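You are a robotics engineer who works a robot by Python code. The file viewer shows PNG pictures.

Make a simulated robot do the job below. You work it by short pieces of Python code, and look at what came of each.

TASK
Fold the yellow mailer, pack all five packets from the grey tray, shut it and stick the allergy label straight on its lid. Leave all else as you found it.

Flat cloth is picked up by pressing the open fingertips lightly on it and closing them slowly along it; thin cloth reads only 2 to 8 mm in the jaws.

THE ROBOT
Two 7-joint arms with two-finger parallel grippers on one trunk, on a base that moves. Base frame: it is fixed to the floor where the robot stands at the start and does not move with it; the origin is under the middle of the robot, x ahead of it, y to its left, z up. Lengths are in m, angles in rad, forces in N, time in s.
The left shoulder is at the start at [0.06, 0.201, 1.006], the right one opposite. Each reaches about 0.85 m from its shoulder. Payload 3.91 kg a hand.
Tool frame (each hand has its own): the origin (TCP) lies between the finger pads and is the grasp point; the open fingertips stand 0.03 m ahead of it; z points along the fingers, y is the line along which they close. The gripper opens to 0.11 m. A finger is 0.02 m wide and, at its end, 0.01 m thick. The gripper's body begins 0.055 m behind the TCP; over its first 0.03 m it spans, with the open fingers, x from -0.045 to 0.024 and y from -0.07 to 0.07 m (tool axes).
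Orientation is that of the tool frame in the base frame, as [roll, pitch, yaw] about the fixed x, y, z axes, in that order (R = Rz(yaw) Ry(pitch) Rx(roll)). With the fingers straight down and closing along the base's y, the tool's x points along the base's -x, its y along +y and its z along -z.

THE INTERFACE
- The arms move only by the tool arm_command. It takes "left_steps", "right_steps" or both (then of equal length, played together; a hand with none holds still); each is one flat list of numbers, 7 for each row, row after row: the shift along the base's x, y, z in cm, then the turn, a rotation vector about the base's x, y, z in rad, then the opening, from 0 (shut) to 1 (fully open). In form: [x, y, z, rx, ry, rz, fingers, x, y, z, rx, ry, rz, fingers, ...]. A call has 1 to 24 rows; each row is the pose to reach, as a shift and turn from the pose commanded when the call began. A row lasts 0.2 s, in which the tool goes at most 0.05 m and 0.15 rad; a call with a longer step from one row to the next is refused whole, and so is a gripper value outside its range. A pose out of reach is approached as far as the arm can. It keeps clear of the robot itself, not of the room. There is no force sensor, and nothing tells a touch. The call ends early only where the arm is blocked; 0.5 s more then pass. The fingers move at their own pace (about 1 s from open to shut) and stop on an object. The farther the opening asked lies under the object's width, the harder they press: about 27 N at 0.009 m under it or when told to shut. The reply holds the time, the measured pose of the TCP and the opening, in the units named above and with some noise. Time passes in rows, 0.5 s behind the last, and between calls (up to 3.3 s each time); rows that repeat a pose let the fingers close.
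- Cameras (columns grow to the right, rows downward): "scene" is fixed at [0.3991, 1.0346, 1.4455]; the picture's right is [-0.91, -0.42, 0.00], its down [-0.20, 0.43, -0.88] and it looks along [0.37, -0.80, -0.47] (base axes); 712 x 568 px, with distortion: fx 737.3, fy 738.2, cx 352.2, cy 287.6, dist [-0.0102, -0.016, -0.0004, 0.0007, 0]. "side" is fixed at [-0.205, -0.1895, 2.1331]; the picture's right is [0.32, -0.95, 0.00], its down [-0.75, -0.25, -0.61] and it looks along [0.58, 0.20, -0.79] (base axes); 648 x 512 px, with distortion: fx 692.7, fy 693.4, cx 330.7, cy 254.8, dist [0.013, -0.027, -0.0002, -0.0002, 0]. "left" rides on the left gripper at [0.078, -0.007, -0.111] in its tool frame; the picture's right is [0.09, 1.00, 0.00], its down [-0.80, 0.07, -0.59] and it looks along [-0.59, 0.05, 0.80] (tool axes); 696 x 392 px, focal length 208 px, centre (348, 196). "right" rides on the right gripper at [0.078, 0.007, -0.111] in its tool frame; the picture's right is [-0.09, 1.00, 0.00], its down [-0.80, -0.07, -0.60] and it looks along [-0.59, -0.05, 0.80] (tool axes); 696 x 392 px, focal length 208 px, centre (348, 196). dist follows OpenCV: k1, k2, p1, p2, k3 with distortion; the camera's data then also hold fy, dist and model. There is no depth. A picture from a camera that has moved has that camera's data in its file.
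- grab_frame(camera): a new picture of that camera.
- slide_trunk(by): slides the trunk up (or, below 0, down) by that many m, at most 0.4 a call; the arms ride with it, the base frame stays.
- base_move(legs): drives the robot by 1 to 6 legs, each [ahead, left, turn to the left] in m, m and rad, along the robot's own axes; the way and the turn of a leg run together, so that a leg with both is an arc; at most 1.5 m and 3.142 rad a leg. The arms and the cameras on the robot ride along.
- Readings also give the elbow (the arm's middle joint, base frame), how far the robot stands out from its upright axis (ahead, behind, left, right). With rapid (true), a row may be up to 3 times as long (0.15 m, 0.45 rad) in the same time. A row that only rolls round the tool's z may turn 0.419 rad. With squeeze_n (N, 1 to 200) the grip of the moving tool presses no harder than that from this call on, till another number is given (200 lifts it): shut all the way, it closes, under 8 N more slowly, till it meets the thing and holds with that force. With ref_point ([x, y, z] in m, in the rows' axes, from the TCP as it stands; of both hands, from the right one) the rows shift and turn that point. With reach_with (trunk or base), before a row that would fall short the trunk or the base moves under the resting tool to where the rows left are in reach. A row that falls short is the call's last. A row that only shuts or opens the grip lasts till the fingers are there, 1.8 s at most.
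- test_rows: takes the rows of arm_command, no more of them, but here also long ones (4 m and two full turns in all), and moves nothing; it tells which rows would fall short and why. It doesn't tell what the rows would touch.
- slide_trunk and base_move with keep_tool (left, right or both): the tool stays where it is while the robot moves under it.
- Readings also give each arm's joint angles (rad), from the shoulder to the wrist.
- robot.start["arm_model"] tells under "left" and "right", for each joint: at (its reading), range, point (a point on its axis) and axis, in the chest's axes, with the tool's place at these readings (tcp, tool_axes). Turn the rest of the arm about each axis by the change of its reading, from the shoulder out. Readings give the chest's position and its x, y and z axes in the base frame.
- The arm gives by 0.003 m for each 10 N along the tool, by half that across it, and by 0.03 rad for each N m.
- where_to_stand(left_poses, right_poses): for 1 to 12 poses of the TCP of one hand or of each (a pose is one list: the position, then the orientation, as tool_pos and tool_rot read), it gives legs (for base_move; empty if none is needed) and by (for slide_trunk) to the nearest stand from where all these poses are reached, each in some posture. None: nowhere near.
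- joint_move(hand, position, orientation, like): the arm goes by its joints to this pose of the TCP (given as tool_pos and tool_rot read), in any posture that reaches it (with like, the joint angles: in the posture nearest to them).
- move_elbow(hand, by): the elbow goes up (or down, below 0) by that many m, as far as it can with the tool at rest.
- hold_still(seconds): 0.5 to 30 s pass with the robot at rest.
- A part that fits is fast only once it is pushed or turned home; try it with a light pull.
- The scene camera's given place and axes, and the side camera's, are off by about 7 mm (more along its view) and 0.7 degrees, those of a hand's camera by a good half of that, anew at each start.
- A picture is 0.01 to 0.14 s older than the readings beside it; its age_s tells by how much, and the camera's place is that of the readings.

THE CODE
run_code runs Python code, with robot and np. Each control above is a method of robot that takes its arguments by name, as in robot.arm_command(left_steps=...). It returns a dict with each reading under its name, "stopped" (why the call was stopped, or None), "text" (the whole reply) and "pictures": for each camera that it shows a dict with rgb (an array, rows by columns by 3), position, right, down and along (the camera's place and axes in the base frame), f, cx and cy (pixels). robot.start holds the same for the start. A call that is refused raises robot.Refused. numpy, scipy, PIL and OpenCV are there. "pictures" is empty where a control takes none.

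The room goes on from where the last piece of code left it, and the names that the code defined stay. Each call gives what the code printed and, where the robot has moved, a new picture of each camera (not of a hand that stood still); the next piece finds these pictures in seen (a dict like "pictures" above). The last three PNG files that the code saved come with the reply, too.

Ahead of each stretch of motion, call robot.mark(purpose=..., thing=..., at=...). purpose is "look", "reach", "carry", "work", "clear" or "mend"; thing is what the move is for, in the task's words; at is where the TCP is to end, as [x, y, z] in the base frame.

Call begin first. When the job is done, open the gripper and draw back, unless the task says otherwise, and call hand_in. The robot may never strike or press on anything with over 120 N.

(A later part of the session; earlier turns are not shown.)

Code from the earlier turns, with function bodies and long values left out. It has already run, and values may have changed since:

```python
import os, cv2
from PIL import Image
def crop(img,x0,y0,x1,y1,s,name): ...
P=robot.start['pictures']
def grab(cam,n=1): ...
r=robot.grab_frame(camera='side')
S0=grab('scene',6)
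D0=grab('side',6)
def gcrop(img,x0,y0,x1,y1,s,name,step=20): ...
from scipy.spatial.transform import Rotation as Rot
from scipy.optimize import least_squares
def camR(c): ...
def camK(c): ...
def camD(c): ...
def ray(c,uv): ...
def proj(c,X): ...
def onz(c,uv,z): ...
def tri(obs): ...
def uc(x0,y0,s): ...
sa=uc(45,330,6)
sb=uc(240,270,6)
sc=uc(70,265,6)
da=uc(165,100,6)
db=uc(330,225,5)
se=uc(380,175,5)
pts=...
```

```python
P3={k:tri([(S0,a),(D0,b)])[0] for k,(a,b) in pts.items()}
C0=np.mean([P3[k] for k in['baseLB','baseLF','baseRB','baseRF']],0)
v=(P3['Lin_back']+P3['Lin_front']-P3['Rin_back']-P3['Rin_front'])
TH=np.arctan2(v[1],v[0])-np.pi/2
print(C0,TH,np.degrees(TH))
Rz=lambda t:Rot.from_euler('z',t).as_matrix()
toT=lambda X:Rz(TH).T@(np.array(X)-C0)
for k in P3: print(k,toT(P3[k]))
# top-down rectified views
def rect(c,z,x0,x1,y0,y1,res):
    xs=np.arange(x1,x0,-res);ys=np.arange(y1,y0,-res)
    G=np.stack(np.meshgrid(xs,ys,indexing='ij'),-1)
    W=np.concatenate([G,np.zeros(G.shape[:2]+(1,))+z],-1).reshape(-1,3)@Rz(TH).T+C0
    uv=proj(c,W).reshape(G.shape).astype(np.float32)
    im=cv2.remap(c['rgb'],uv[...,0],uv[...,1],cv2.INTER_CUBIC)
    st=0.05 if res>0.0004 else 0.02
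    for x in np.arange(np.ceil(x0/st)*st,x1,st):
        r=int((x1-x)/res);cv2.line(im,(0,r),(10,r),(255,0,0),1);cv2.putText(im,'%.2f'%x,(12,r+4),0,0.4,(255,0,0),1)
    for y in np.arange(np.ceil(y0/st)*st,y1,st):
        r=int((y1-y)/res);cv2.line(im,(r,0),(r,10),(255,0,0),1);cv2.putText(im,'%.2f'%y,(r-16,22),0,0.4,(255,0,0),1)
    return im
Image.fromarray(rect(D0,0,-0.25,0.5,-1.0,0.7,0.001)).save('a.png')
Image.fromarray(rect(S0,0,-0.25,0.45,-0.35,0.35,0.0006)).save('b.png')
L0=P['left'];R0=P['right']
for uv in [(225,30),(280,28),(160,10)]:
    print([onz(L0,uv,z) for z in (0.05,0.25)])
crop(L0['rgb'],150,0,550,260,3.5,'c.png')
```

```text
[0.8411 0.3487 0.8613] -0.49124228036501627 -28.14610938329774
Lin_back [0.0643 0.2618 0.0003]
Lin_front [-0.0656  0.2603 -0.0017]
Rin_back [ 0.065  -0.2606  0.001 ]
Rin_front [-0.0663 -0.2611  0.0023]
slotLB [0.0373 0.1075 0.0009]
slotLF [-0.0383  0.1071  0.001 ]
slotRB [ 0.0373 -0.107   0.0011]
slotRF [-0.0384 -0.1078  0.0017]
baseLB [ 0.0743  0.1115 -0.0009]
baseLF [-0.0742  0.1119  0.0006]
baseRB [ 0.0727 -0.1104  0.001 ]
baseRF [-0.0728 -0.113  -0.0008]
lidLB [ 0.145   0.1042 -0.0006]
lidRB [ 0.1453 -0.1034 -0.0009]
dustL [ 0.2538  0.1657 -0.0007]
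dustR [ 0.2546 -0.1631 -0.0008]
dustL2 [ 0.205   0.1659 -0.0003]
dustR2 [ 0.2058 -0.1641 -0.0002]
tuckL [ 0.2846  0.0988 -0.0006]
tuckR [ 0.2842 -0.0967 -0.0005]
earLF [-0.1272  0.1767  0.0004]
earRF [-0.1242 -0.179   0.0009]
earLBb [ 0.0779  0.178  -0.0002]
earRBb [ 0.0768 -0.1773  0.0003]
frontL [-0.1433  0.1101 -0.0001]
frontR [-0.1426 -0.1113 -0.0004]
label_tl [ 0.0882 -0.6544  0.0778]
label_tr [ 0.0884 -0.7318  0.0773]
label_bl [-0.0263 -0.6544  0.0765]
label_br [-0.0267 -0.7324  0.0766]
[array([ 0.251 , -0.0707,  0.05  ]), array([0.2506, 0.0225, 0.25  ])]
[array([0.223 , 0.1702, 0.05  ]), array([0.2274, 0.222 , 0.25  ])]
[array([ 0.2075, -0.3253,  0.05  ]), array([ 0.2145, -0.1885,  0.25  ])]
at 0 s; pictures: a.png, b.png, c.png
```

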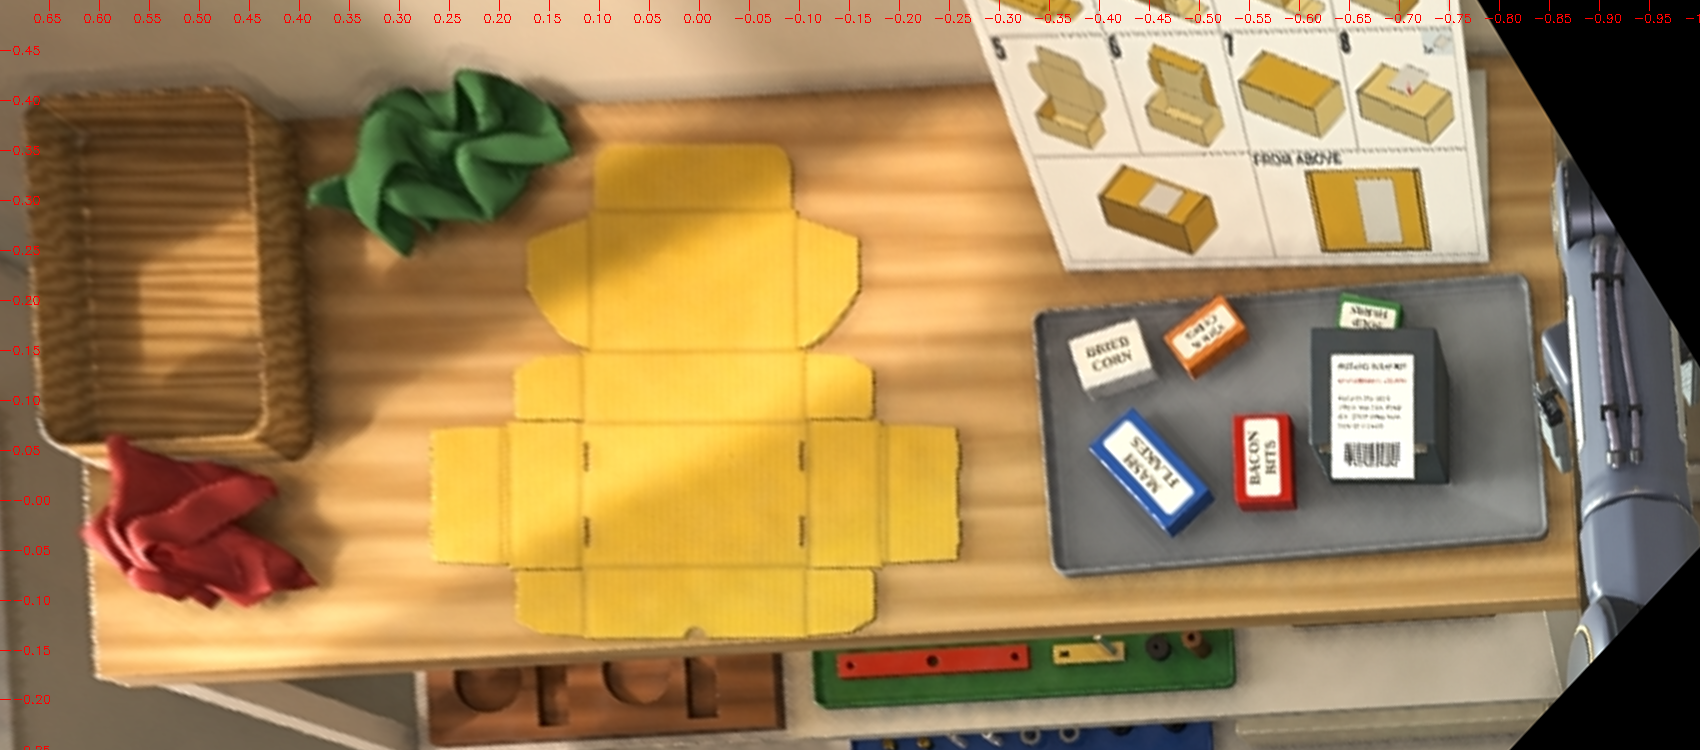

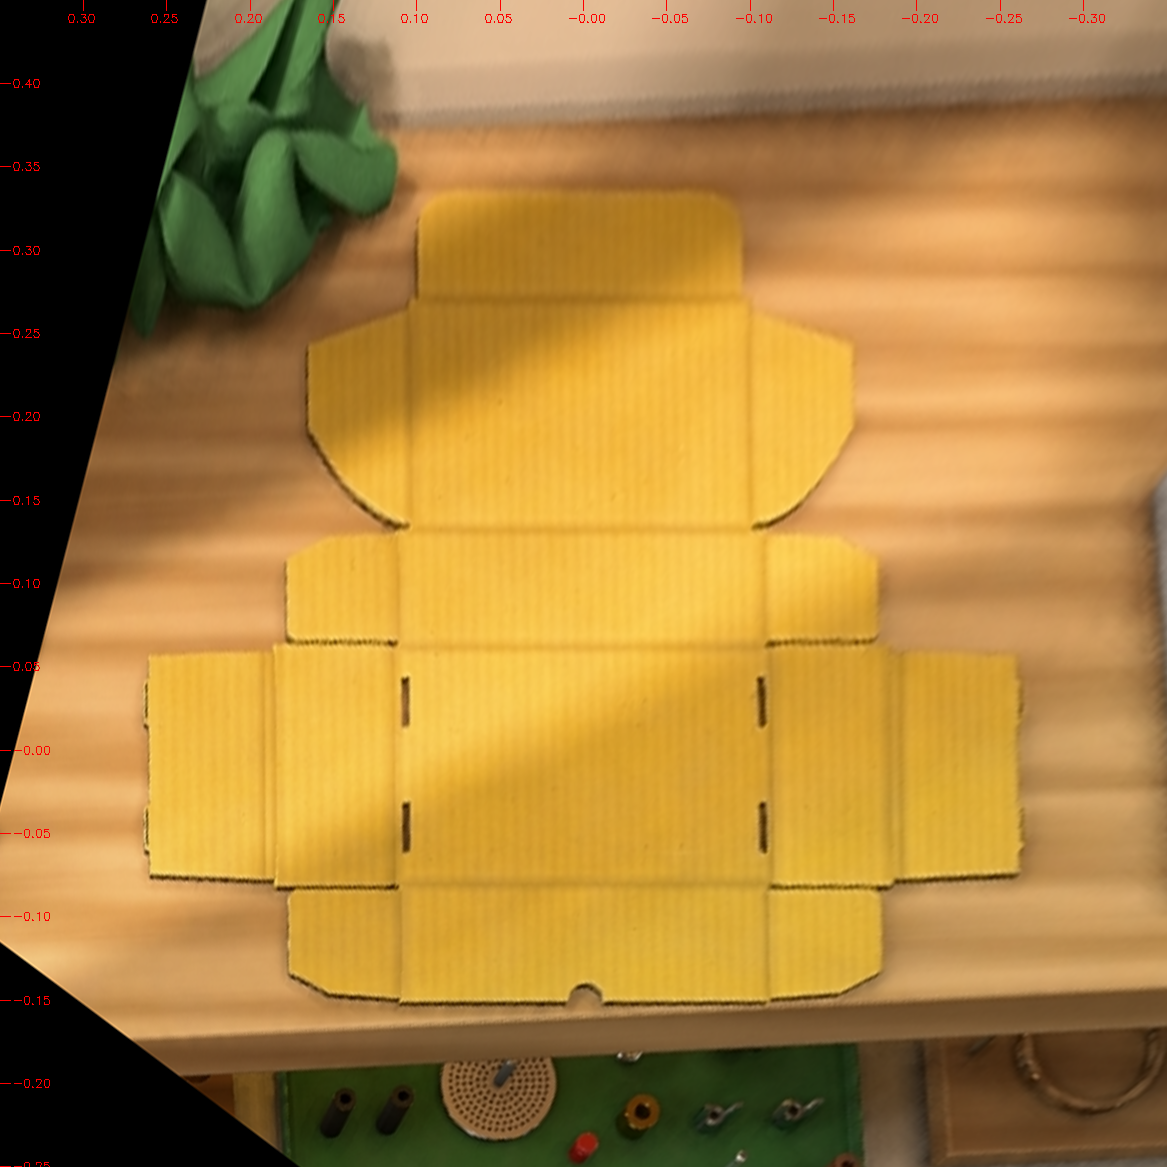

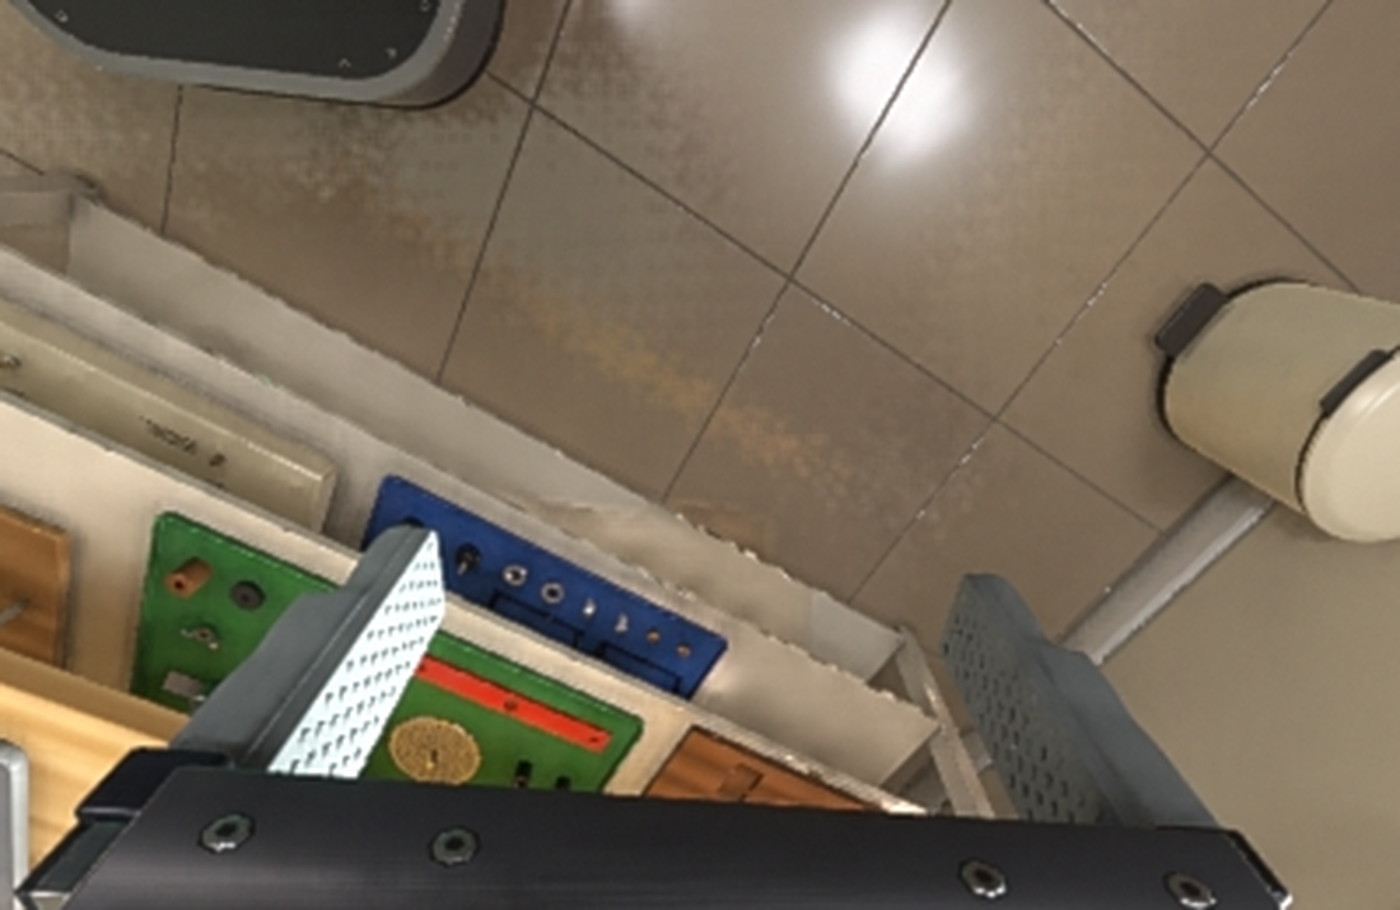

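```python
print('bin',toT(onz(L0,(490,105),0.0)),toT(onz(L0,(560,125),0.4)))
fromT=lambda p:Rz(TH)@np.array(p,float)+C0
ST=dict(robot.start)
def leg_to(x,y,h):
    x0,y0,h0=ST['robot x, y, heading']
    d=Rz(-h0)[:2,:2]@np.array([x-x0,y-y0]);w=h-h0
    V=np.eye(2) if abs(w)<1e-6 else np.array([[np.sin(w),-(1-np.cos(w))],[1-np.cos(w),np.sin(w)]])/w
    a=np.linalg.solve(V,d);return [float(a[0]),float(a[1]),float(w)]
g=fromT([-0.49,-0.04,0]);leg=leg_to(g[0],g[1],TH);print(g,leg)
robot.mark(purpose='reach',thing='yellow mailer',at=[float(x) for x in fromT([-0.13,-0.49,0.23])])
r=robot.base_move(legs=[leg]);ST.update(r);print(r['text'])
```

```text
bin [-0.7754  0.6291 -0.8613] [-0.8149  0.6574 -0.4613]
[0.3901 0.5446 0.8613] [0.25338446775965034, 0.6311395245774157, -0.49124228036501627]
t: 3.8
left_tool_pos: [0.9138, 0.7843, 1.104]
left_tool_rot: [-3.141, -0.002, 2.628]
left_opening: 0.11
left_joint angles: [0.445, 0.0, -0.087, 1.436, -0.3, 1.525, -0.545]
left_elbow: [0.6053, 0.7759, 1.3212]
right_tool_pos: [0.4817, -0.0371, 1.0946]
right_tool_rot: [-3.141, -0.001, 2.625]
right_opening: 0.11
right_joint angles: [0.445, 0.037, 0.031, 1.463, -0.321, 1.501, -0.414]
right_elbow: [0.2952, 0.215, 1.3197]
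trunk travel left (down, up): [-0.45, 0.14]
robot x, y, heading: [0.3915, 0.5288, -0.511]
stands out: [0.406, 0.287, 0.549, 0.518]
chest position: [0.3937, 0.5287, 1.0064]
chest axes: [[0.87, -0.493, -0.0009], [0.493, 0.87, 0.0003], [0.0006, -0.0007, 1.0]]
at 4 s; pictures: scene, right, left, side
```

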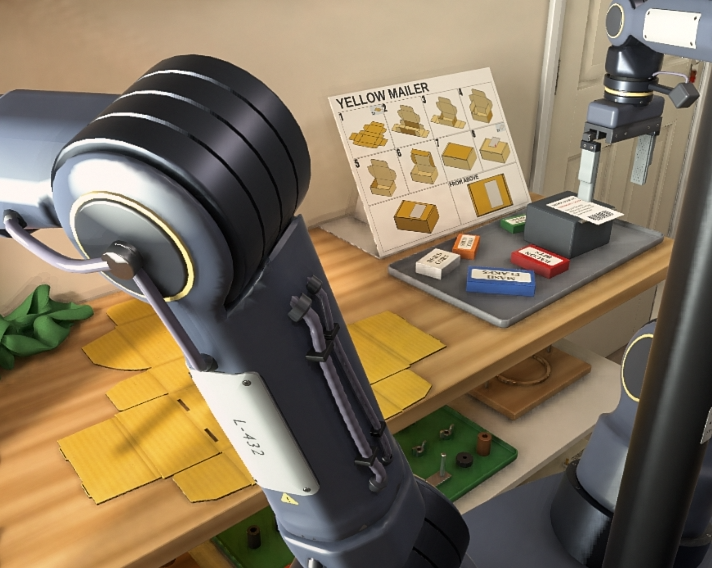

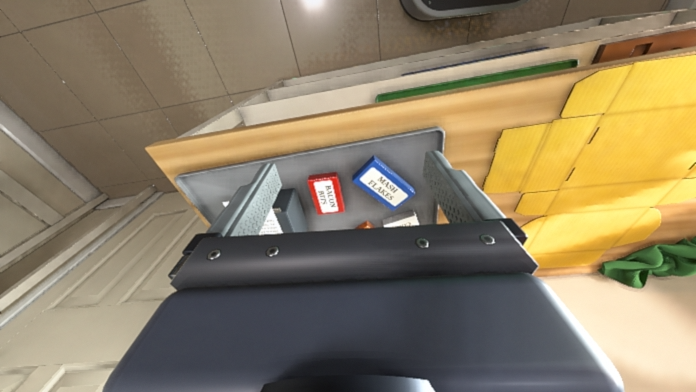

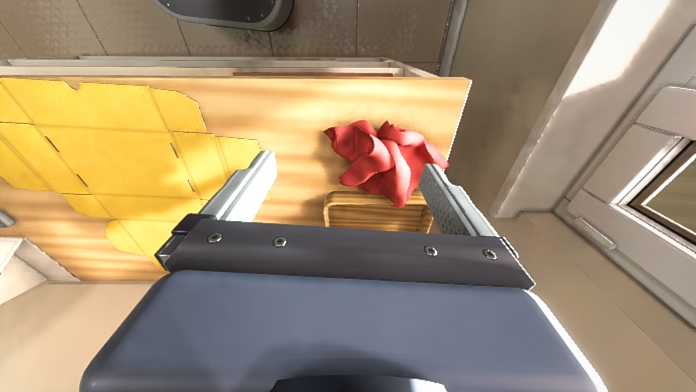

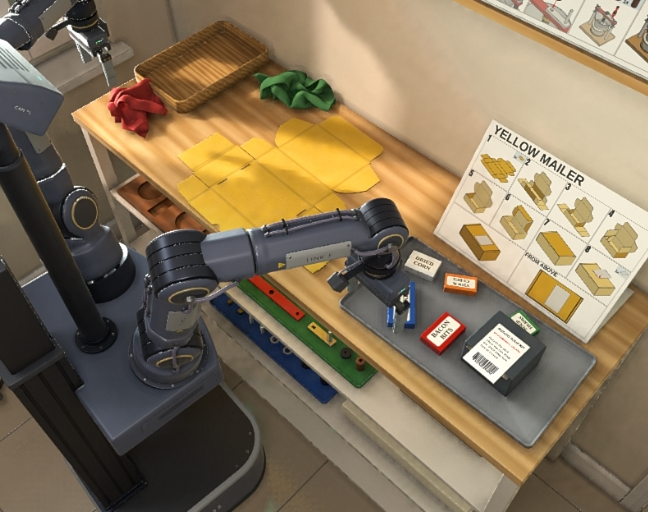

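```python
S1=grab('scene',6);D1=grab('side',6);L1=grab('left',6);R1=grab('right',6)
ST1=dict(ST)
gcrop(S1['rgb'],570,0,712,210,6,'a.png')
gcrop(L1['rgb'],0,70,290,280,5,'b.png')
gcrop(R1['rgb'],410,45,696,280,5,'c.png')
print({k:v for k,v in L1.items() if k!='rgb'},{k:v for k,v in R1.items() if k!='rgb'})
print(robot.grab_frame(camera='left')['pictures']['left']['position'],robot.grab_frame(camera='left')['pictures']['left']['position'])
```

```text
{'position': array([0.8425, 0.8158, 1.2149]), 'right': array([0.4147, 0.9099, 0.0005]), 'down': array([ 0.7326, -0.3342,  0.593 ]), 'along': array([ 0.5397, -0.2456, -0.8052]), 'f': 208.1, 'cx': 348.0, 'cy': 196.0, 'age_s': 0.105} {'position': array([0.4181, 0.0089, 1.206 ]), 'right': array([ 0.5674,  0.8234, -0.0004]), 'down': array([ 0.6633, -0.4567,  0.5928]), 'along': array([ 0.4879, -0.3366, -0.8054]), 'f': 208.1, 'cx': 348.0, 'cy': 196.0, 'age_s': 0.096}
[0.8425 0.8158 1.2149] [0.8425 0.8158 1.2149]
at 4 s; pictures: a.png, b.png, c.png
```

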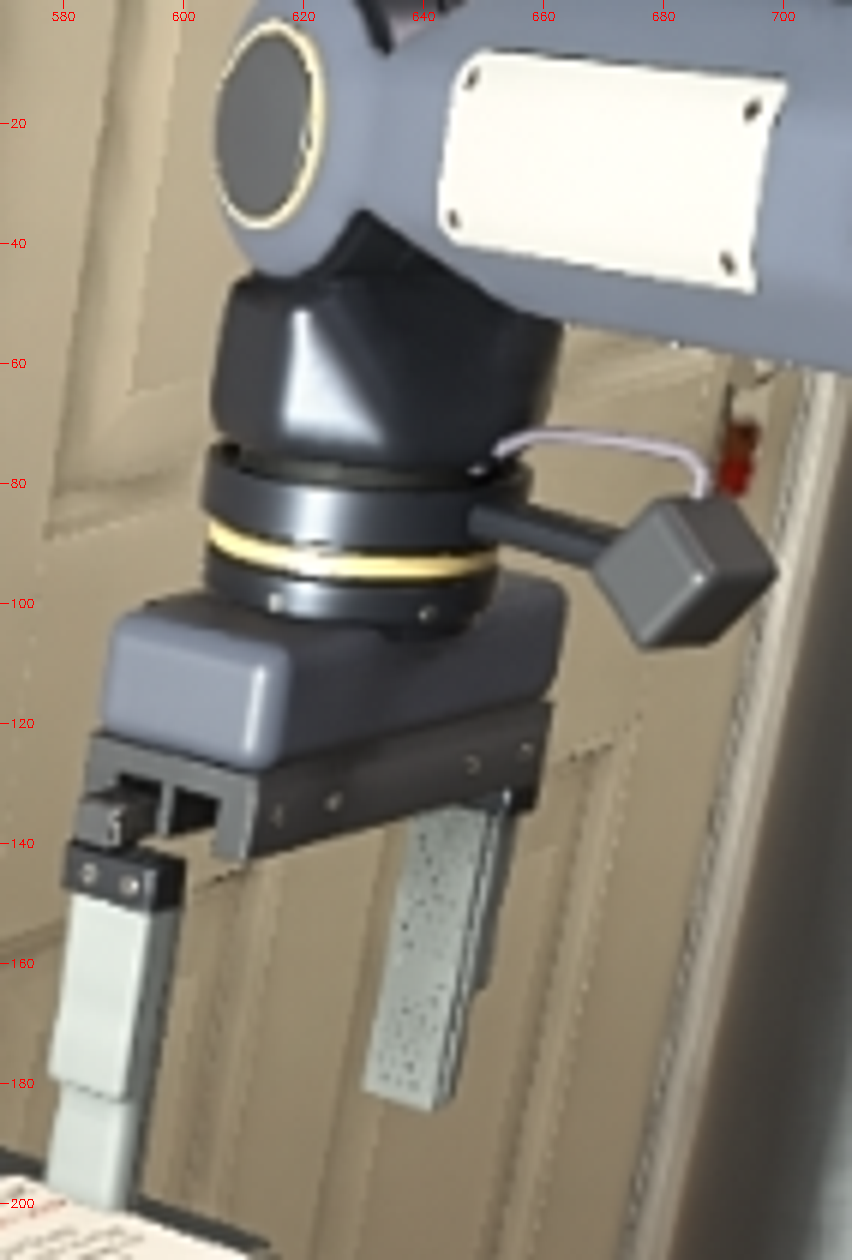

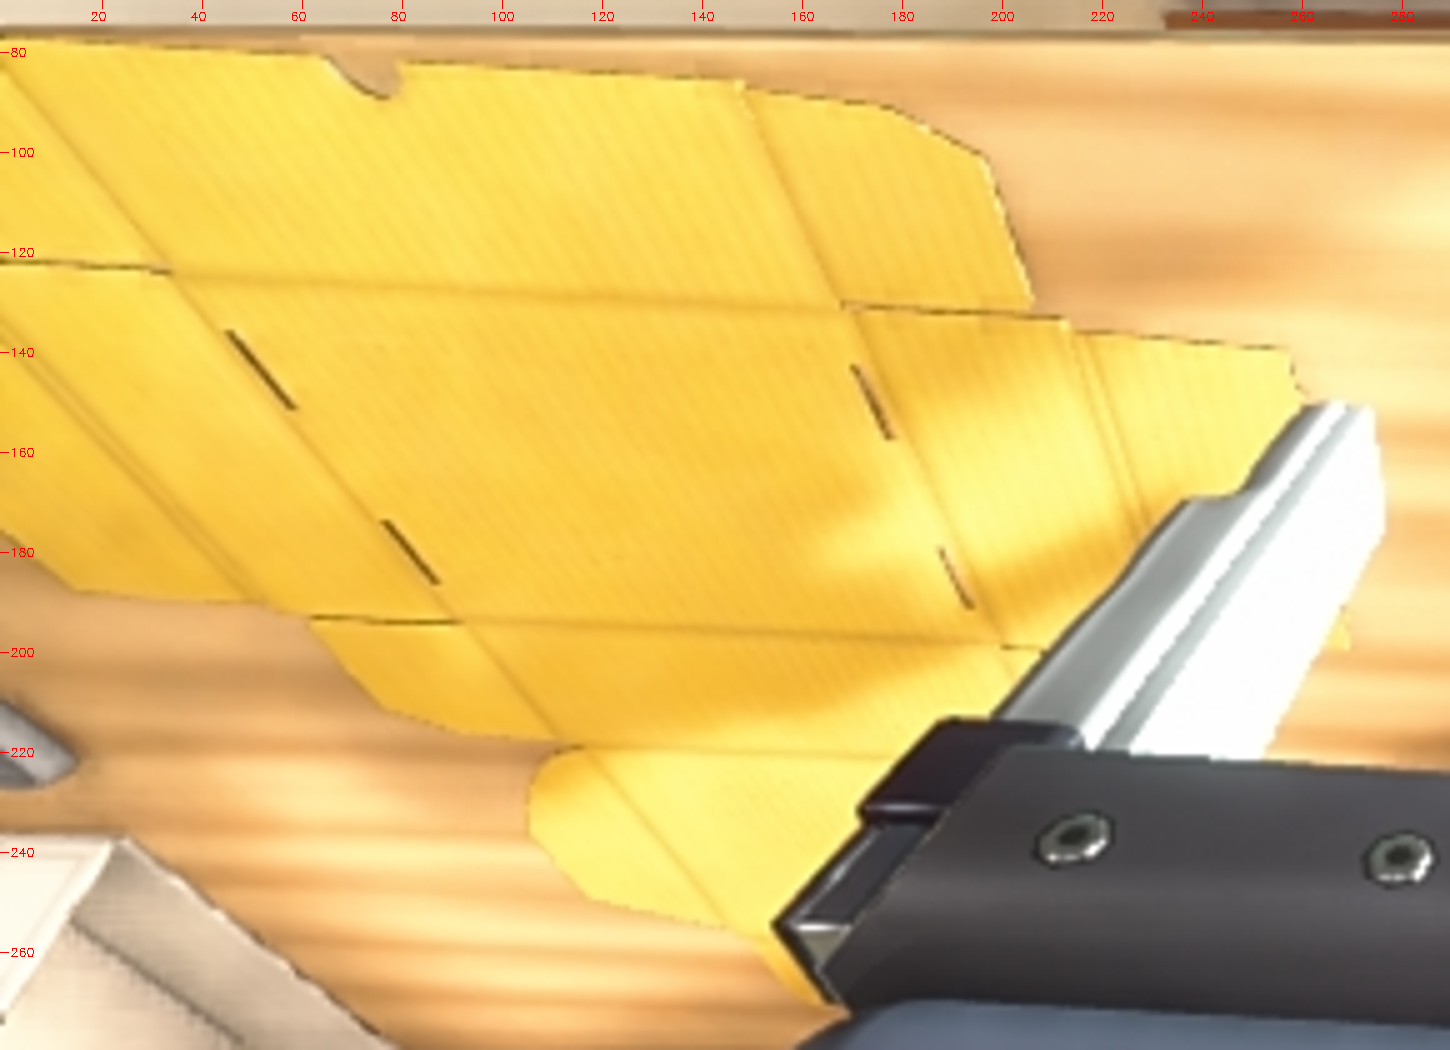

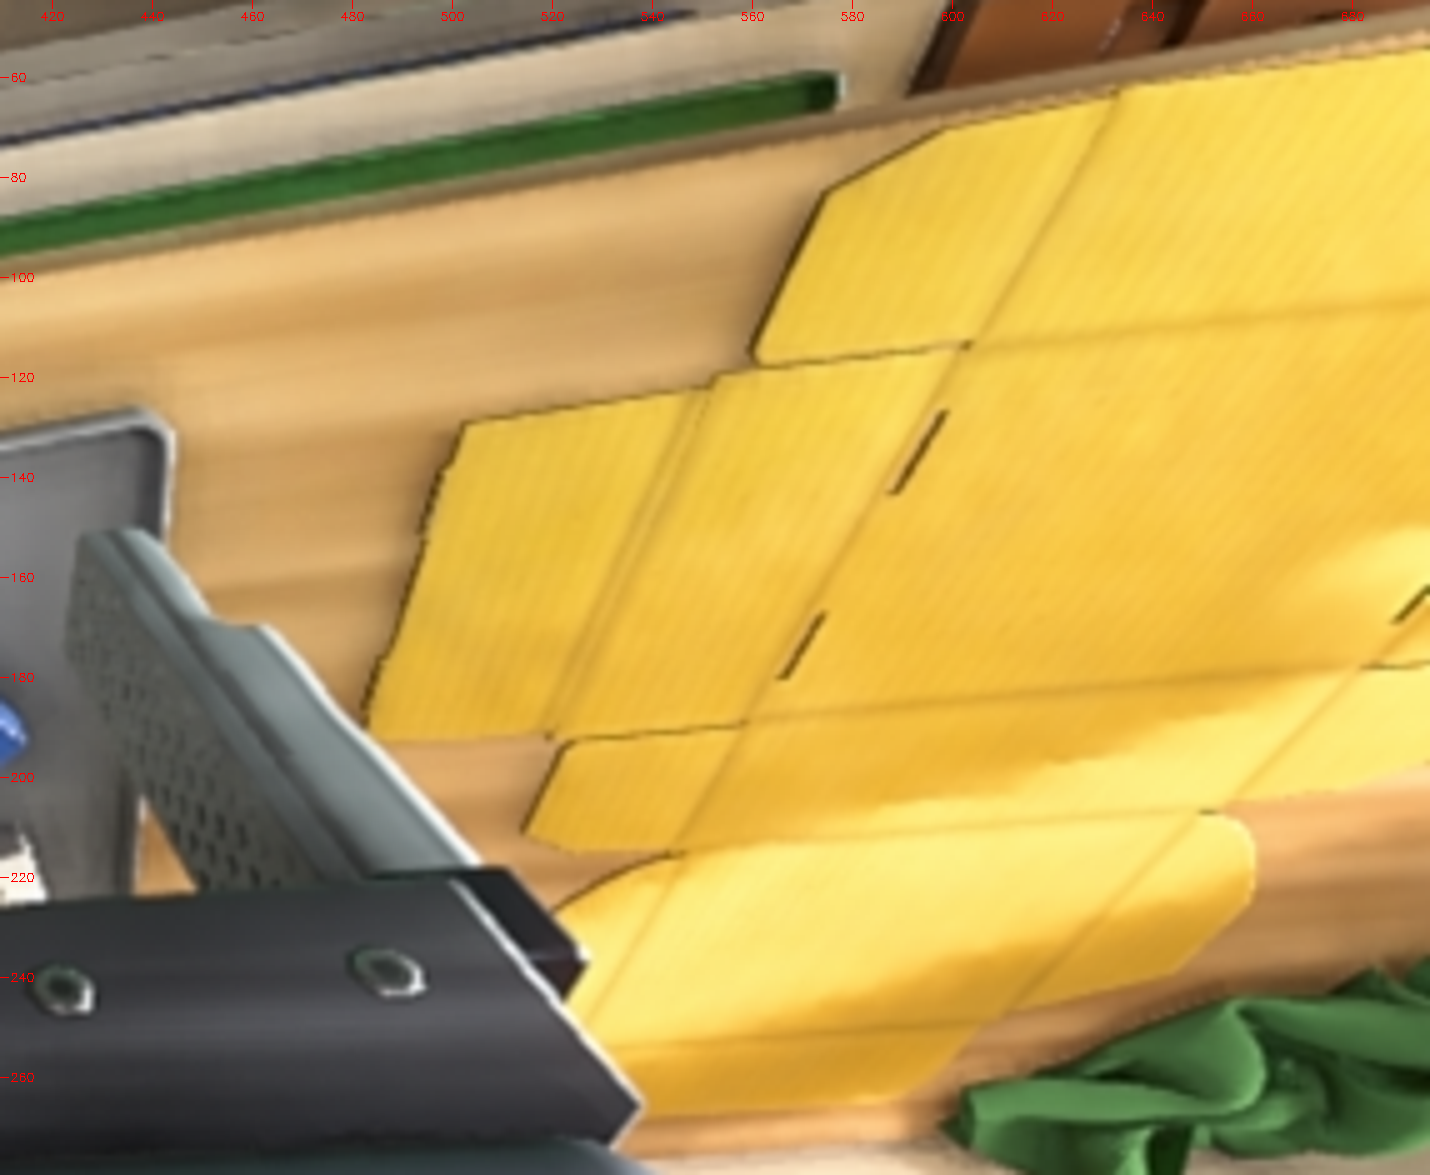

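```python
def tool(st,h): return np.array(st[h+'_tool_pos'],float),Rot.from_euler('xyz',st[h+'_tool_rot']).as_matrix()
for h,c in (('left',L1),('right',R1)):
    p,R=tool(ST1,h); print(h,R.T@(c['position']-p),(camR(c)@R).ravel())
    p,R=tool(robot.start,h); c=P[h]; print(h,R.T@(c['position']-p),(camR(c)@R).ravel())
def boxedges(lo,hi):
    c=[np.array([x,y,z]) for x in(lo[0],hi[0]) for y in(lo[1],hi[1]) for z in(lo[2],hi[2])]
    return [(c[i],c[j]) for i in range(8) for j in range(i+1,8) if bin(i^j).count('1')==1]
def overlay(c,segs,box,s,name,col=(255,0,255),step=20):
    x0,y0,x1,y1=box
    gcrop(c['rgb'],x0,y0,x1,y1,s,name,step);a=np.array(Image.open(name))
    for A,B in segs:
        Q=np.linspace(A,B,12);zc=(Q-c['position'])@camR(c)[2];Q=Q[zc>0.015]
        if len(Q)<2: continue
        uv=(proj(c,Q)-[x0,y0]+0.5)*s-0.5
        cv2.polylines(a,[np.int32(np.clip(uv,-1e4,1e4)*16)],False,col,1,cv2.LINE_AA,4)
    Image.fromarray(a).save(name)
def fingersegs(st,h):
    p,R=tool(st,h);o=st[h+'_opening']/2
    E=boxedges((-.01,o,-.045),(.01,o+.01,.03))+boxedges((-.01,-o-.01,-.045),(.01,-o,.03))
    return [(p+R@a,p+R@b) for a,b in E]
overlay(L1,fingersegs(ST1,'left'),(200,140,500,250),5,'a.png')
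overlay(R1,fingersegs(ST1,'right'),(200,140,500,250),5,'b.png')
overlay(S1,fingersegs(ST1,'right'),(560,110,680,220),8,'c.png')
```

```text
left [ 0.0778 -0.0077 -0.1107] [ 0.0858  0.9963 -0.0009 -0.8011  0.0685 -0.5946 -0.5924  0.0518  0.804 ]
left [ 0.08   -0.0084 -0.1114] [ 0.087   0.9962  0.0012 -0.8002  0.0706 -0.5955 -0.5933  0.0508  0.8034]
right [ 0.0781  0.0085 -0.1113] [-0.0866  0.9962 -0.0003 -0.8018 -0.0699 -0.5935 -0.5913 -0.0512  0.8048]
right [ 0.0785  0.0075 -0.1102] [-0.0859  0.9963  0.0027 -0.8004 -0.0673 -0.5956 -0.5932 -0.0533  0.8033]
at 4 s; pictures: a.png, b.png, c.png
```

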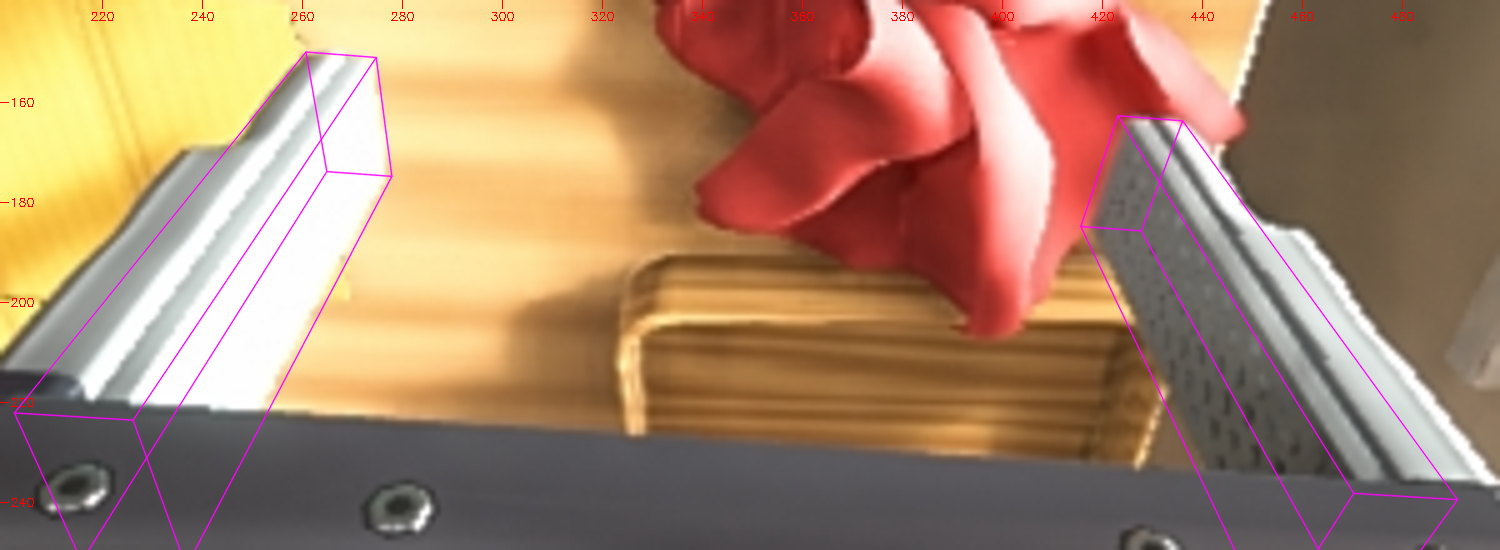

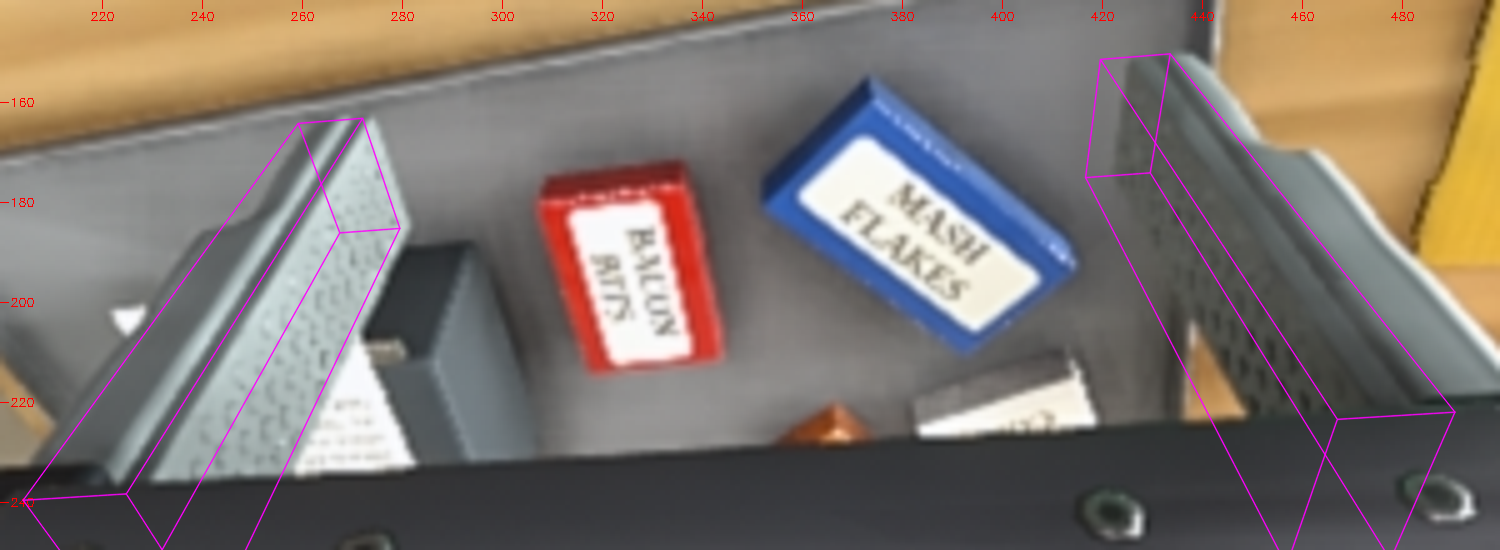

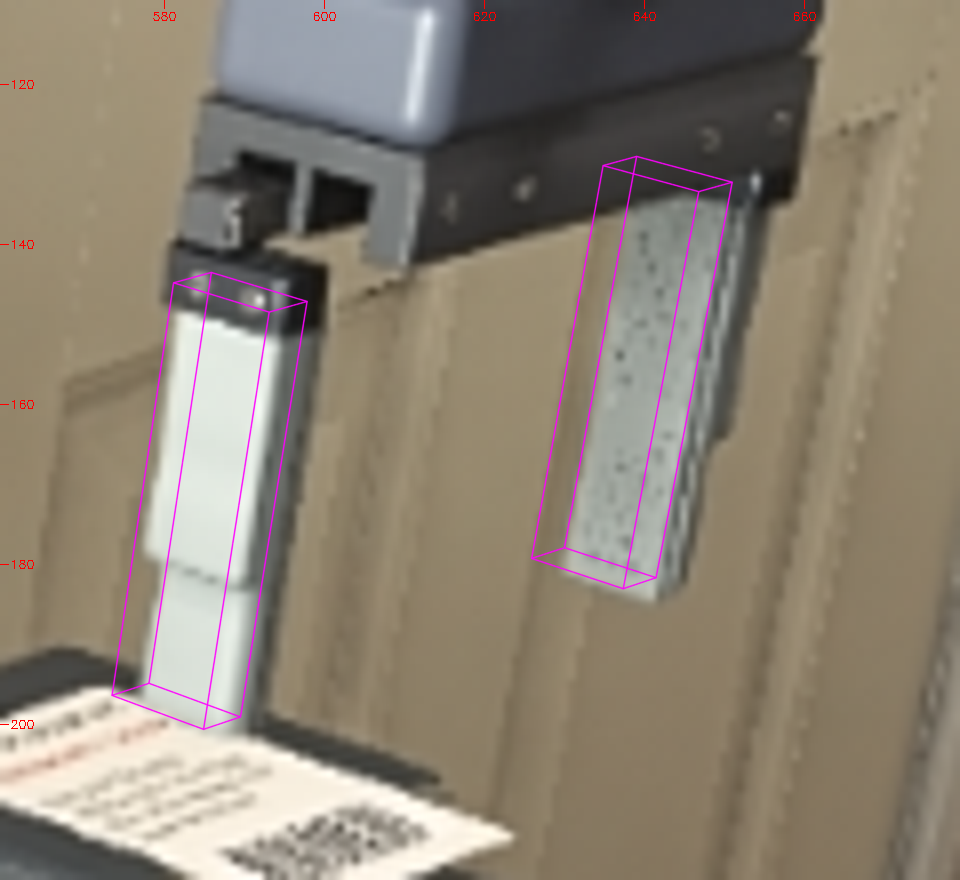

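```python
a5=0.0866
def mount(h):
    s=1 if h=='left' else -1
    Rm=np.array([[0,1,0],[-0.8043,0,-0.5942],[-0.5942,0,0.8043]])@Rz(-s*a5).T
    U,_,Vt=np.linalg.svd(Rm)
    return Rz(-s*a5)@np.array([0.0785,0,-0.111]),U@Vt
print(mount('left'))
def tool_from_cam(c,h):
    m,Rm=mount(h);R=camR(c).T@Rm;return np.array(c['position'])-R@m,R
CAL={k:np.zeros(6) for k in('scene','side','left','right')}
def corr(c,name,d=None):
    d=CAL[name] if d is None else d
    c=dict(c);R=camR(c);c['position']=np.array(c['position'])+R.T@d[:3]
    R=Rot.from_rotvec(d[3:]).as_matrix()@R;c['right'],c['down'],c['along']=R;return c
OBS=[] # (camname, pic, pointname or xyz, uv, sigma)
for k,(a,b) in pts.items(): OBS+= [('scene',S0,k,a,0.5),('side',D0,k,b,0.5)]
la=uc(0,70,5);ra=uc(410,45,5)
for k,uv in dict(slotLF=(872,402),slotLB=(955,577),slotRF=(261,370),slotRB=(411,552),baseRF=(171,273),baseLF=(841,303),baseRB=(462,623),baseLB=(1001,647),Lin_front=(1289,349),Lin_back=(1350,649),Rin_back=(76,592),frontL=(742,80),earLF=(987,156),lidRB=(590,746),dustR=(588,898)).items(): OBS.append(('left',L1,k,la(*uv),0.5))
for k,uv in dict(slotRF=(918,452),slotRB=(802,646),baseRF=(973,344),baseRB=(747,723),baseLB=(1360,666),Rin_front=(463,423),Rin_back=(365,742),earRF=(824,192),frontR=(1120,88),lidRB=(684,852),lidLB=(1197,812),dustL2=(1254,903),dustL=(1175,970),earRBb=(563,743)).items(): OBS.append(('right',R1,k,ra(*uv),0.5))
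fa=uc(200,140,5)
FOBS=[]
for h,c,L in(('left',L1,[(1,-1,372,55),(-1,-1,388,180),(1,1,1128,120),(-1,1,1090,228)]),('right',R1,[(1,-1,373,117),(-1,-1,411,228),(1,1,1128,58),(-1,1,1114,177)])):
    for sx,sy,u,v in L: FOBS.append((h,c,tool_from_cam(c,h),sx,sy,fa(u,v),0.7))
ga=uc(560,110,8)
FOBS+=[('scene',S1,tool_from_cam(R1,'right'),-1,-1,ga(563,572),0.7),('scene',S1,tool_from_cam(R1,'right'),1,-1,ga(655,602),0.7)]
def BA(verbose=True):
    names=sorted({o[2] for o in OBS if isinstance(o[2],str)});cams=list(CAL)
    for n in names:
        if n not in P3: P3[n]=tri([(corr(o[1],o[0]),o[3]) for o in OBS if isinstance(o[2],str) and o[2]==n])[0]
    x0=np.r_[np.concatenate([CAL[c] for c in cams]),0.861,0.0555,np.concatenate([P3[n] for n in names])]
    def f(x):
        D={c:x[6*i:6*i+6] for i,c in enumerate(cams)};Q={n:x[26+3*i:29+3*i] for i,n in enumerate(names)};r=[];cache={}
        def cc(c,n):
            if id(c) not in cache: cache[id(c)]=corr(c,n,D[n])
            return cache[id(c)]
        for n,c,k,uv,s in OBS: r+=list((proj(cc(c,n),Q[k] if isinstance(k,str) else k)[0]-uv)/s)
        for n,c,(p,R),sx,sy,uv,s in FOBS: r+=list((proj(cc(c,n),p+R@[sx*0.0098,sy*x[25],0.03])[0]-uv)/s)
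        for n in names:
            if n in FLAT: r.append((Q[n][2]-x[24])/0.0002)
        for c in cams:
            k=1 if c in('scene','side') else 0.55
            r+=list(D[c][:3]/(np.array([.004,.004,.007])*k))+list(D[c][3:]/(0.007*k))
        r.append((x[25]-0.055)/0.001)
        return np.array(r)
    s=least_squares(f,x0,loss='soft_l1',x_scale=0.001);x=s.x
    for i,c in enumerate(cams): CAL[c]=x[6*i:6*i+6]
    for i,n in enumerate(names): P3[n]=x[26+3*i:29+3*i]
    sd=np.sqrt(np.diag(np.linalg.inv(s.jac.T@s.jac)))
    if verbose: print(CAL,'z',x[24],sd[24],'half',x[25],'rms',np.sqrt(np.mean(s.fun**2)),'max',np.abs(s.fun).max(),'sd pt',sd[26:29])
    return x[24]
FLAT={k for k in pts if not k.startswith('label')}
ZT=BA()
def setframe():
    global C0,TH
    C0=np.mean([P3[k] for k in['slotLB','slotLF','slotRB','slotRF','Lin_back','Lin_front','Rin_back','Rin_front','baseLB','baseLF','baseRB','baseRF']],0)
    v=(P3['Lin_back']+P3['Lin_front']-P3['Rin_back']-P3['Rin_front']);TH=np.arctan2(v[1],v[0])-np.pi/2
    print(C0,TH)
setframe()
for k in P3: print(k,toT(P3[k]))
```

```text
(array([ 0.0782, -0.0068, -0.111 ]), array([[ 0.0865,  0.9963, -0.    ],
       [-0.8013,  0.0696, -0.5942],
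       [-0.592 ,  0.0514,  0.8043]]))
{'scene': array([-0.0013,  0.0034,  0.0042, -0.0053,  0.0027,  0.0016]), 'side': array([-0.0012,  0.0004,  0.0009,  0.0037,  0.0027,  0.0018]), 'left': array([-0.0005, -0.0001,  0.0015, -0.0013,  0.0044,  0.0008]), 'right': array([-0.001 , -0.0007,  0.0015,  0.0037,  0.0007,  0.0009])} z 0.8617980128139722 0.0012515959750076285 half 0.055625004975041914 rms 0.5654928422452391 max 2.568407187017158 sd pt [0.0014 0.0011 0.0013]
[0.8375 0.3519 0.8618] -0.483597807397238
Lin_back [ 0.0655  0.2598 -0.    ]
Lin_front [-0.0657  0.2595 -0.0001]
Rin_back [ 0.0655 -0.2594 -0.    ]
Rin_front [-0.0657 -0.2608 -0.    ]
slotLB [0.0379 0.1065 0.    ]
slotLF [-0.0376  0.1065  0.    ]
slotRB [ 0.0379 -0.1068  0.    ]
slotRF [-0.0379 -0.1071  0.0001]
baseLB [ 0.0734  0.1109 -0.0001]
baseLF [-0.0738  0.1115  0.    ]
baseRB [ 0.0732 -0.1103  0.    ]
baseRF [-0.0728 -0.1103  0.    ]
lidLB [ 0.145   0.1027 -0.0001]
lidRB [ 0.1445 -0.1031 -0.0001]
dustL [ 0.2522  0.1637 -0.    ]
dustR [ 0.2529 -0.1637 -0.    ]
dustL2 [ 0.2037  0.164  -0.    ]
dustR2 [ 0.2047 -0.1642 -0.    ]
tuckL [ 0.2828  0.0969 -0.    ]
tuckR [ 0.2831 -0.0974 -0.    ]
earLF [-0.1246  0.1769 -0.    ]
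earRF [-0.124  -0.1778 -0.0001]
earLBb [ 0.0772  0.1767 -0.    ]
earRBb [ 0.0766 -0.1773 -0.0001]
frontL [-0.1421  0.1109 -0.0001]
frontR [-0.1418 -0.11   -0.0001]
label_tl [ 0.0872 -0.6533  0.0772]
label_tr [ 0.0872 -0.7307  0.0768]
label_bl [-0.0268 -0.653   0.0757]
label_br [-0.0275 -0.731   0.076 ]
at 4 s; pictures: none, as the robot has not moved
```

```python
from scipy.spatial.transform import Slerp
from scipy.interpolate import PchipInterpolator
RT=Rz(TH); C0F=C0.copy()
fromT=lambda p:RT@np.array(p,float)+C0F
toT=lambda X:RT.T@(np.array(X,float)-C0F)
DN=np.diag([-1.,1,-1]); rad=np.radians
Rx=lambda t:Rot.from_euler('x',t).as_matrix(); Ry=lambda t:Rot.from_euler('y',t).as_matrix()
def ori(yaw=0,left=0,back=0):
    "hand top leans to +Y by left, to the robot by back (degrees)"
    return Ry(-rad(back))@Rx(-rad(left))@Rz(rad(yaw))@DN
TIP=np.array([0,0,0.03])
def W(pt,R,o,ref=TIP): return (np.array(pt,float)-R@np.array(ref,float),R,o)   # TCP pose in T frame
def meas(h,n=1):
    c=robot.grab_frame(camera=h)['pictures'][h];p,R=tool_from_cam(c,h);return toT(p),RT.T@R
CMD={h:meas(h)+(0.11,) for h in('left','right')}
def ang(A,B): return np.linalg.norm(Rot.from_matrix(A@B.T).as_rotvec())
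def path(start,wps,v=0.04,w=0.125,ease=True,n=None):
    K=[start]+list(wps)
    d=[max(np.linalg.norm(b[0]-a[0])/v,ang(a[1],b[1])/w,abs(a[2]-b[2])/0.03,0.05) for a,b in zip(K,K[1:])]
    s=np.r_[0,np.cumsum(d)]
    pos=PchipInterpolator(s,np.array([k[0] for k in K])) if len(K)>2 else (lambda t:K[0][0]+(K[1][0]-K[0][0])*t/s[-1])
    sl=Slerp(s,Rot.from_matrix([k[1] for k in K]))
    N=n or int(np.ceil(s[-1]+(1.2 if ease else 0)))
    while True:
        wt=np.ones(N)
        if ease and N>2: wt[0]=0.6;wt[-1]=0.35; 
        if ease and N>5: wt[-2]=0.75
        t=np.minimum(np.cumsum(wt)/wt.sum()*s[-1],s[-1])
        out=[(np.array(pos(x)),sl(x).as_matrix(),float(np.interp(x,s,[k[2] for k in K]))) for x in t]
        A=[start]+out
        if all(np.linalg.norm(b[0]-a[0])<0.049 and ang(a[1],b[1])<0.147 for a,b in zip(A,A[1:])): return out
        N+=1
def rows(h,L,base=None):
    p0,R0,_=base or CMD[h];out=[]
    for p,R,o in L: out+=list(RT@(p-p0)*100)+list(RT@Rot.from_matrix(R@R0.T).as_rotvec())+[float(np.clip(o/0.11,0,1))]
    return [float(x) for x in out]
def pad(L,R):
    n=max(len(L or []),len(R or []))
    f=lambda A:None if not A else list(A)+[A[-1]]*(n-len(A))
    return f(L),f(R),n
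def test(L=None,R=None):
    L,R,n=pad(L,R);k=int(np.ceil(n/24));kw={}
    for h,A in(('left',L),('right',R)):
        if A: kw[h+'_steps']=rows(h,A[::-1][::k][::-1])
    print(robot.test_rows(**kw)['text'])
def status(hs=('left','right')):
    for h in hs:
        p,R=meas(h);pc,Rc,o=CMD[h]
        print(h,'tip',p+R@TIP,'err mm',np.round((p+R@TIP-pc-Rc@TIP)*1e3,1),'rot',np.round(Rot.from_matrix(R@Rc.T).as_rotvec(),3),'open',ST[h+'_opening'],'q',ST[h+'_joint angles'],'elb',np.round(toT(ST[h+'_elbow']),2))
def go(L=None,R=None,quiet=False,**kw0):
    L,R,n=pad(L,R);i=0
    while i<n:
        m=min(24,n-i);kw=dict(kw0)
        for h,A in(('left',L),('right',R)):
            if A: kw[h+'_steps']=rows(h,A[i:i+m])
        r=robot.arm_command(**kw);ST.update({k:v for k,v in r.items() if k!='pictures'})
        for h,A in(('left',L),('right',R)):
            if A: CMD[h]=A[i+m-1]
        if r['stopped']:
            print('STOPPED',r['text']);status();return False
        i+=m
    extra=[l for l in r['text'].split('\n') if not l.split(':')[0] in r]
    if extra: print(extra)
    if not quiet: print('t',r['t']);status()
    return True
def mark(purpose,thing,w): robot.mark(purpose=purpose,thing=thing,at=[float(x) for x in fromT(w[0])])
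def padref(R,o,dirT):
    "tip edge of the pad which faces along dirT"
    s=-np.sign(R[:,1]@np.array(dirT,float));return np.array([0,s*o/2,0.03])
print(CMD)
RH=ori(-90,left=15); RW=ori(90,back=3)
La=path(CMD['left'],[W((0.025,0.07,0.10),RH,0.05),W((0.025,0.048,0.03),RH,0.05)])
Ra=path(CMD['right'],[W((-0.15,-0.08,0.10),RW,0.07,padref(RW,0.07,(1,0,0))),W((-0.148,-0.045,0.03),RW,0.07,padref(RW,0.07,(1,0,0)))])
print(len(La),len(Ra));test(La,Ra)
```

```text
{'left': (array([-0.1331,  0.4175,  0.242 ]), array([[-0.9995,  0.0306, -0.0016],
       [ 0.0306,  0.9995,  0.0004],
       [ 0.0016,  0.0003, -1.    ]]), 0.11), 'right': (array([-0.1341, -0.5081,  0.233 ]), array([[-0.9994,  0.0331, -0.0018],
       [ 0.0331,  0.9995, -0.0002],
       [ 0.0018, -0.0003, -1.    ]]), 0.11)}
16 16
every row is in reach
at 4 s; pictures: scene, side
```

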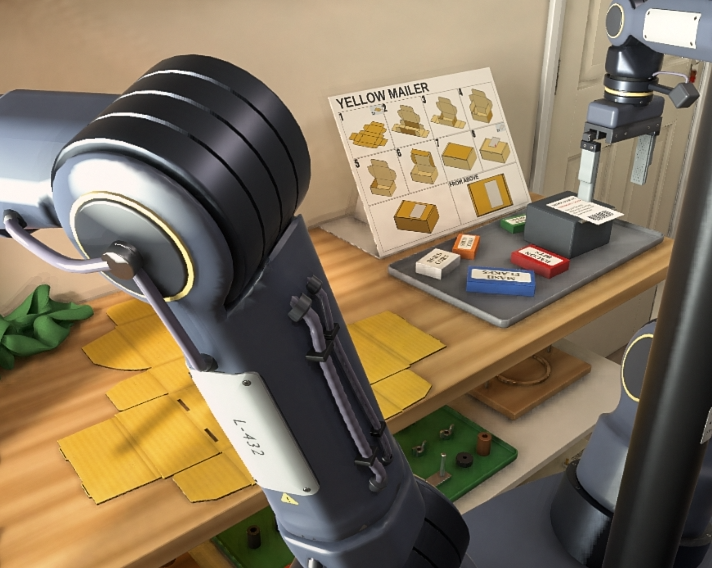

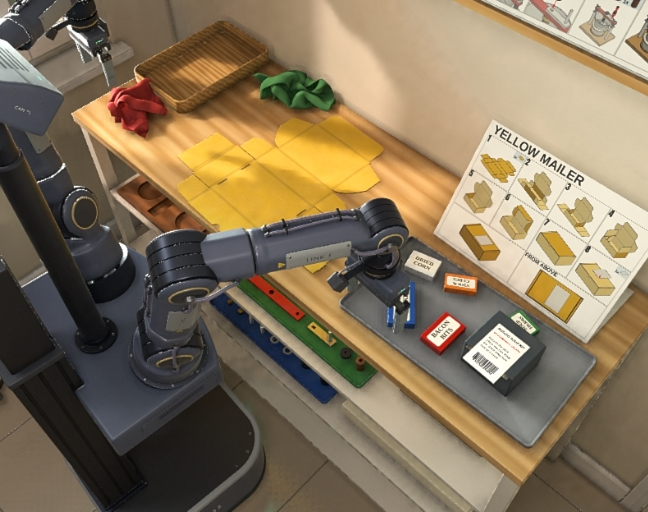

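```python
mark('reach','yellow mailer, front wall',Ra[-1])
go(La,Ra)
S2=grab('scene',4);D2=grab('side',4);L2=grab('left',4);R2=grab('right',4);ST2=dict(ST)
```

```text
t 8.4
left tip [0.0233 0.0493 0.0311] err mm [-1.7  1.3  1.1] rot [-0.004  0.003  0.001] open 0.0503 q [0.087, 0.604, 0.328, 1.618, -0.325, 0.977, -1.168] elb [-0.22  0.25  0.4 ]
right tip [-0.1131 -0.0444  0.0309] err mm [-0.   0.6 -0.9] rot [-0.003  0.001 -0.002] open 0.07 q [-0.3, 0.642, 0.536, 1.888, -0.707, 1.044, -0.36] elb [-0.23 -0.3   0.42]
at 8 s; pictures: scene, right, left, side
```

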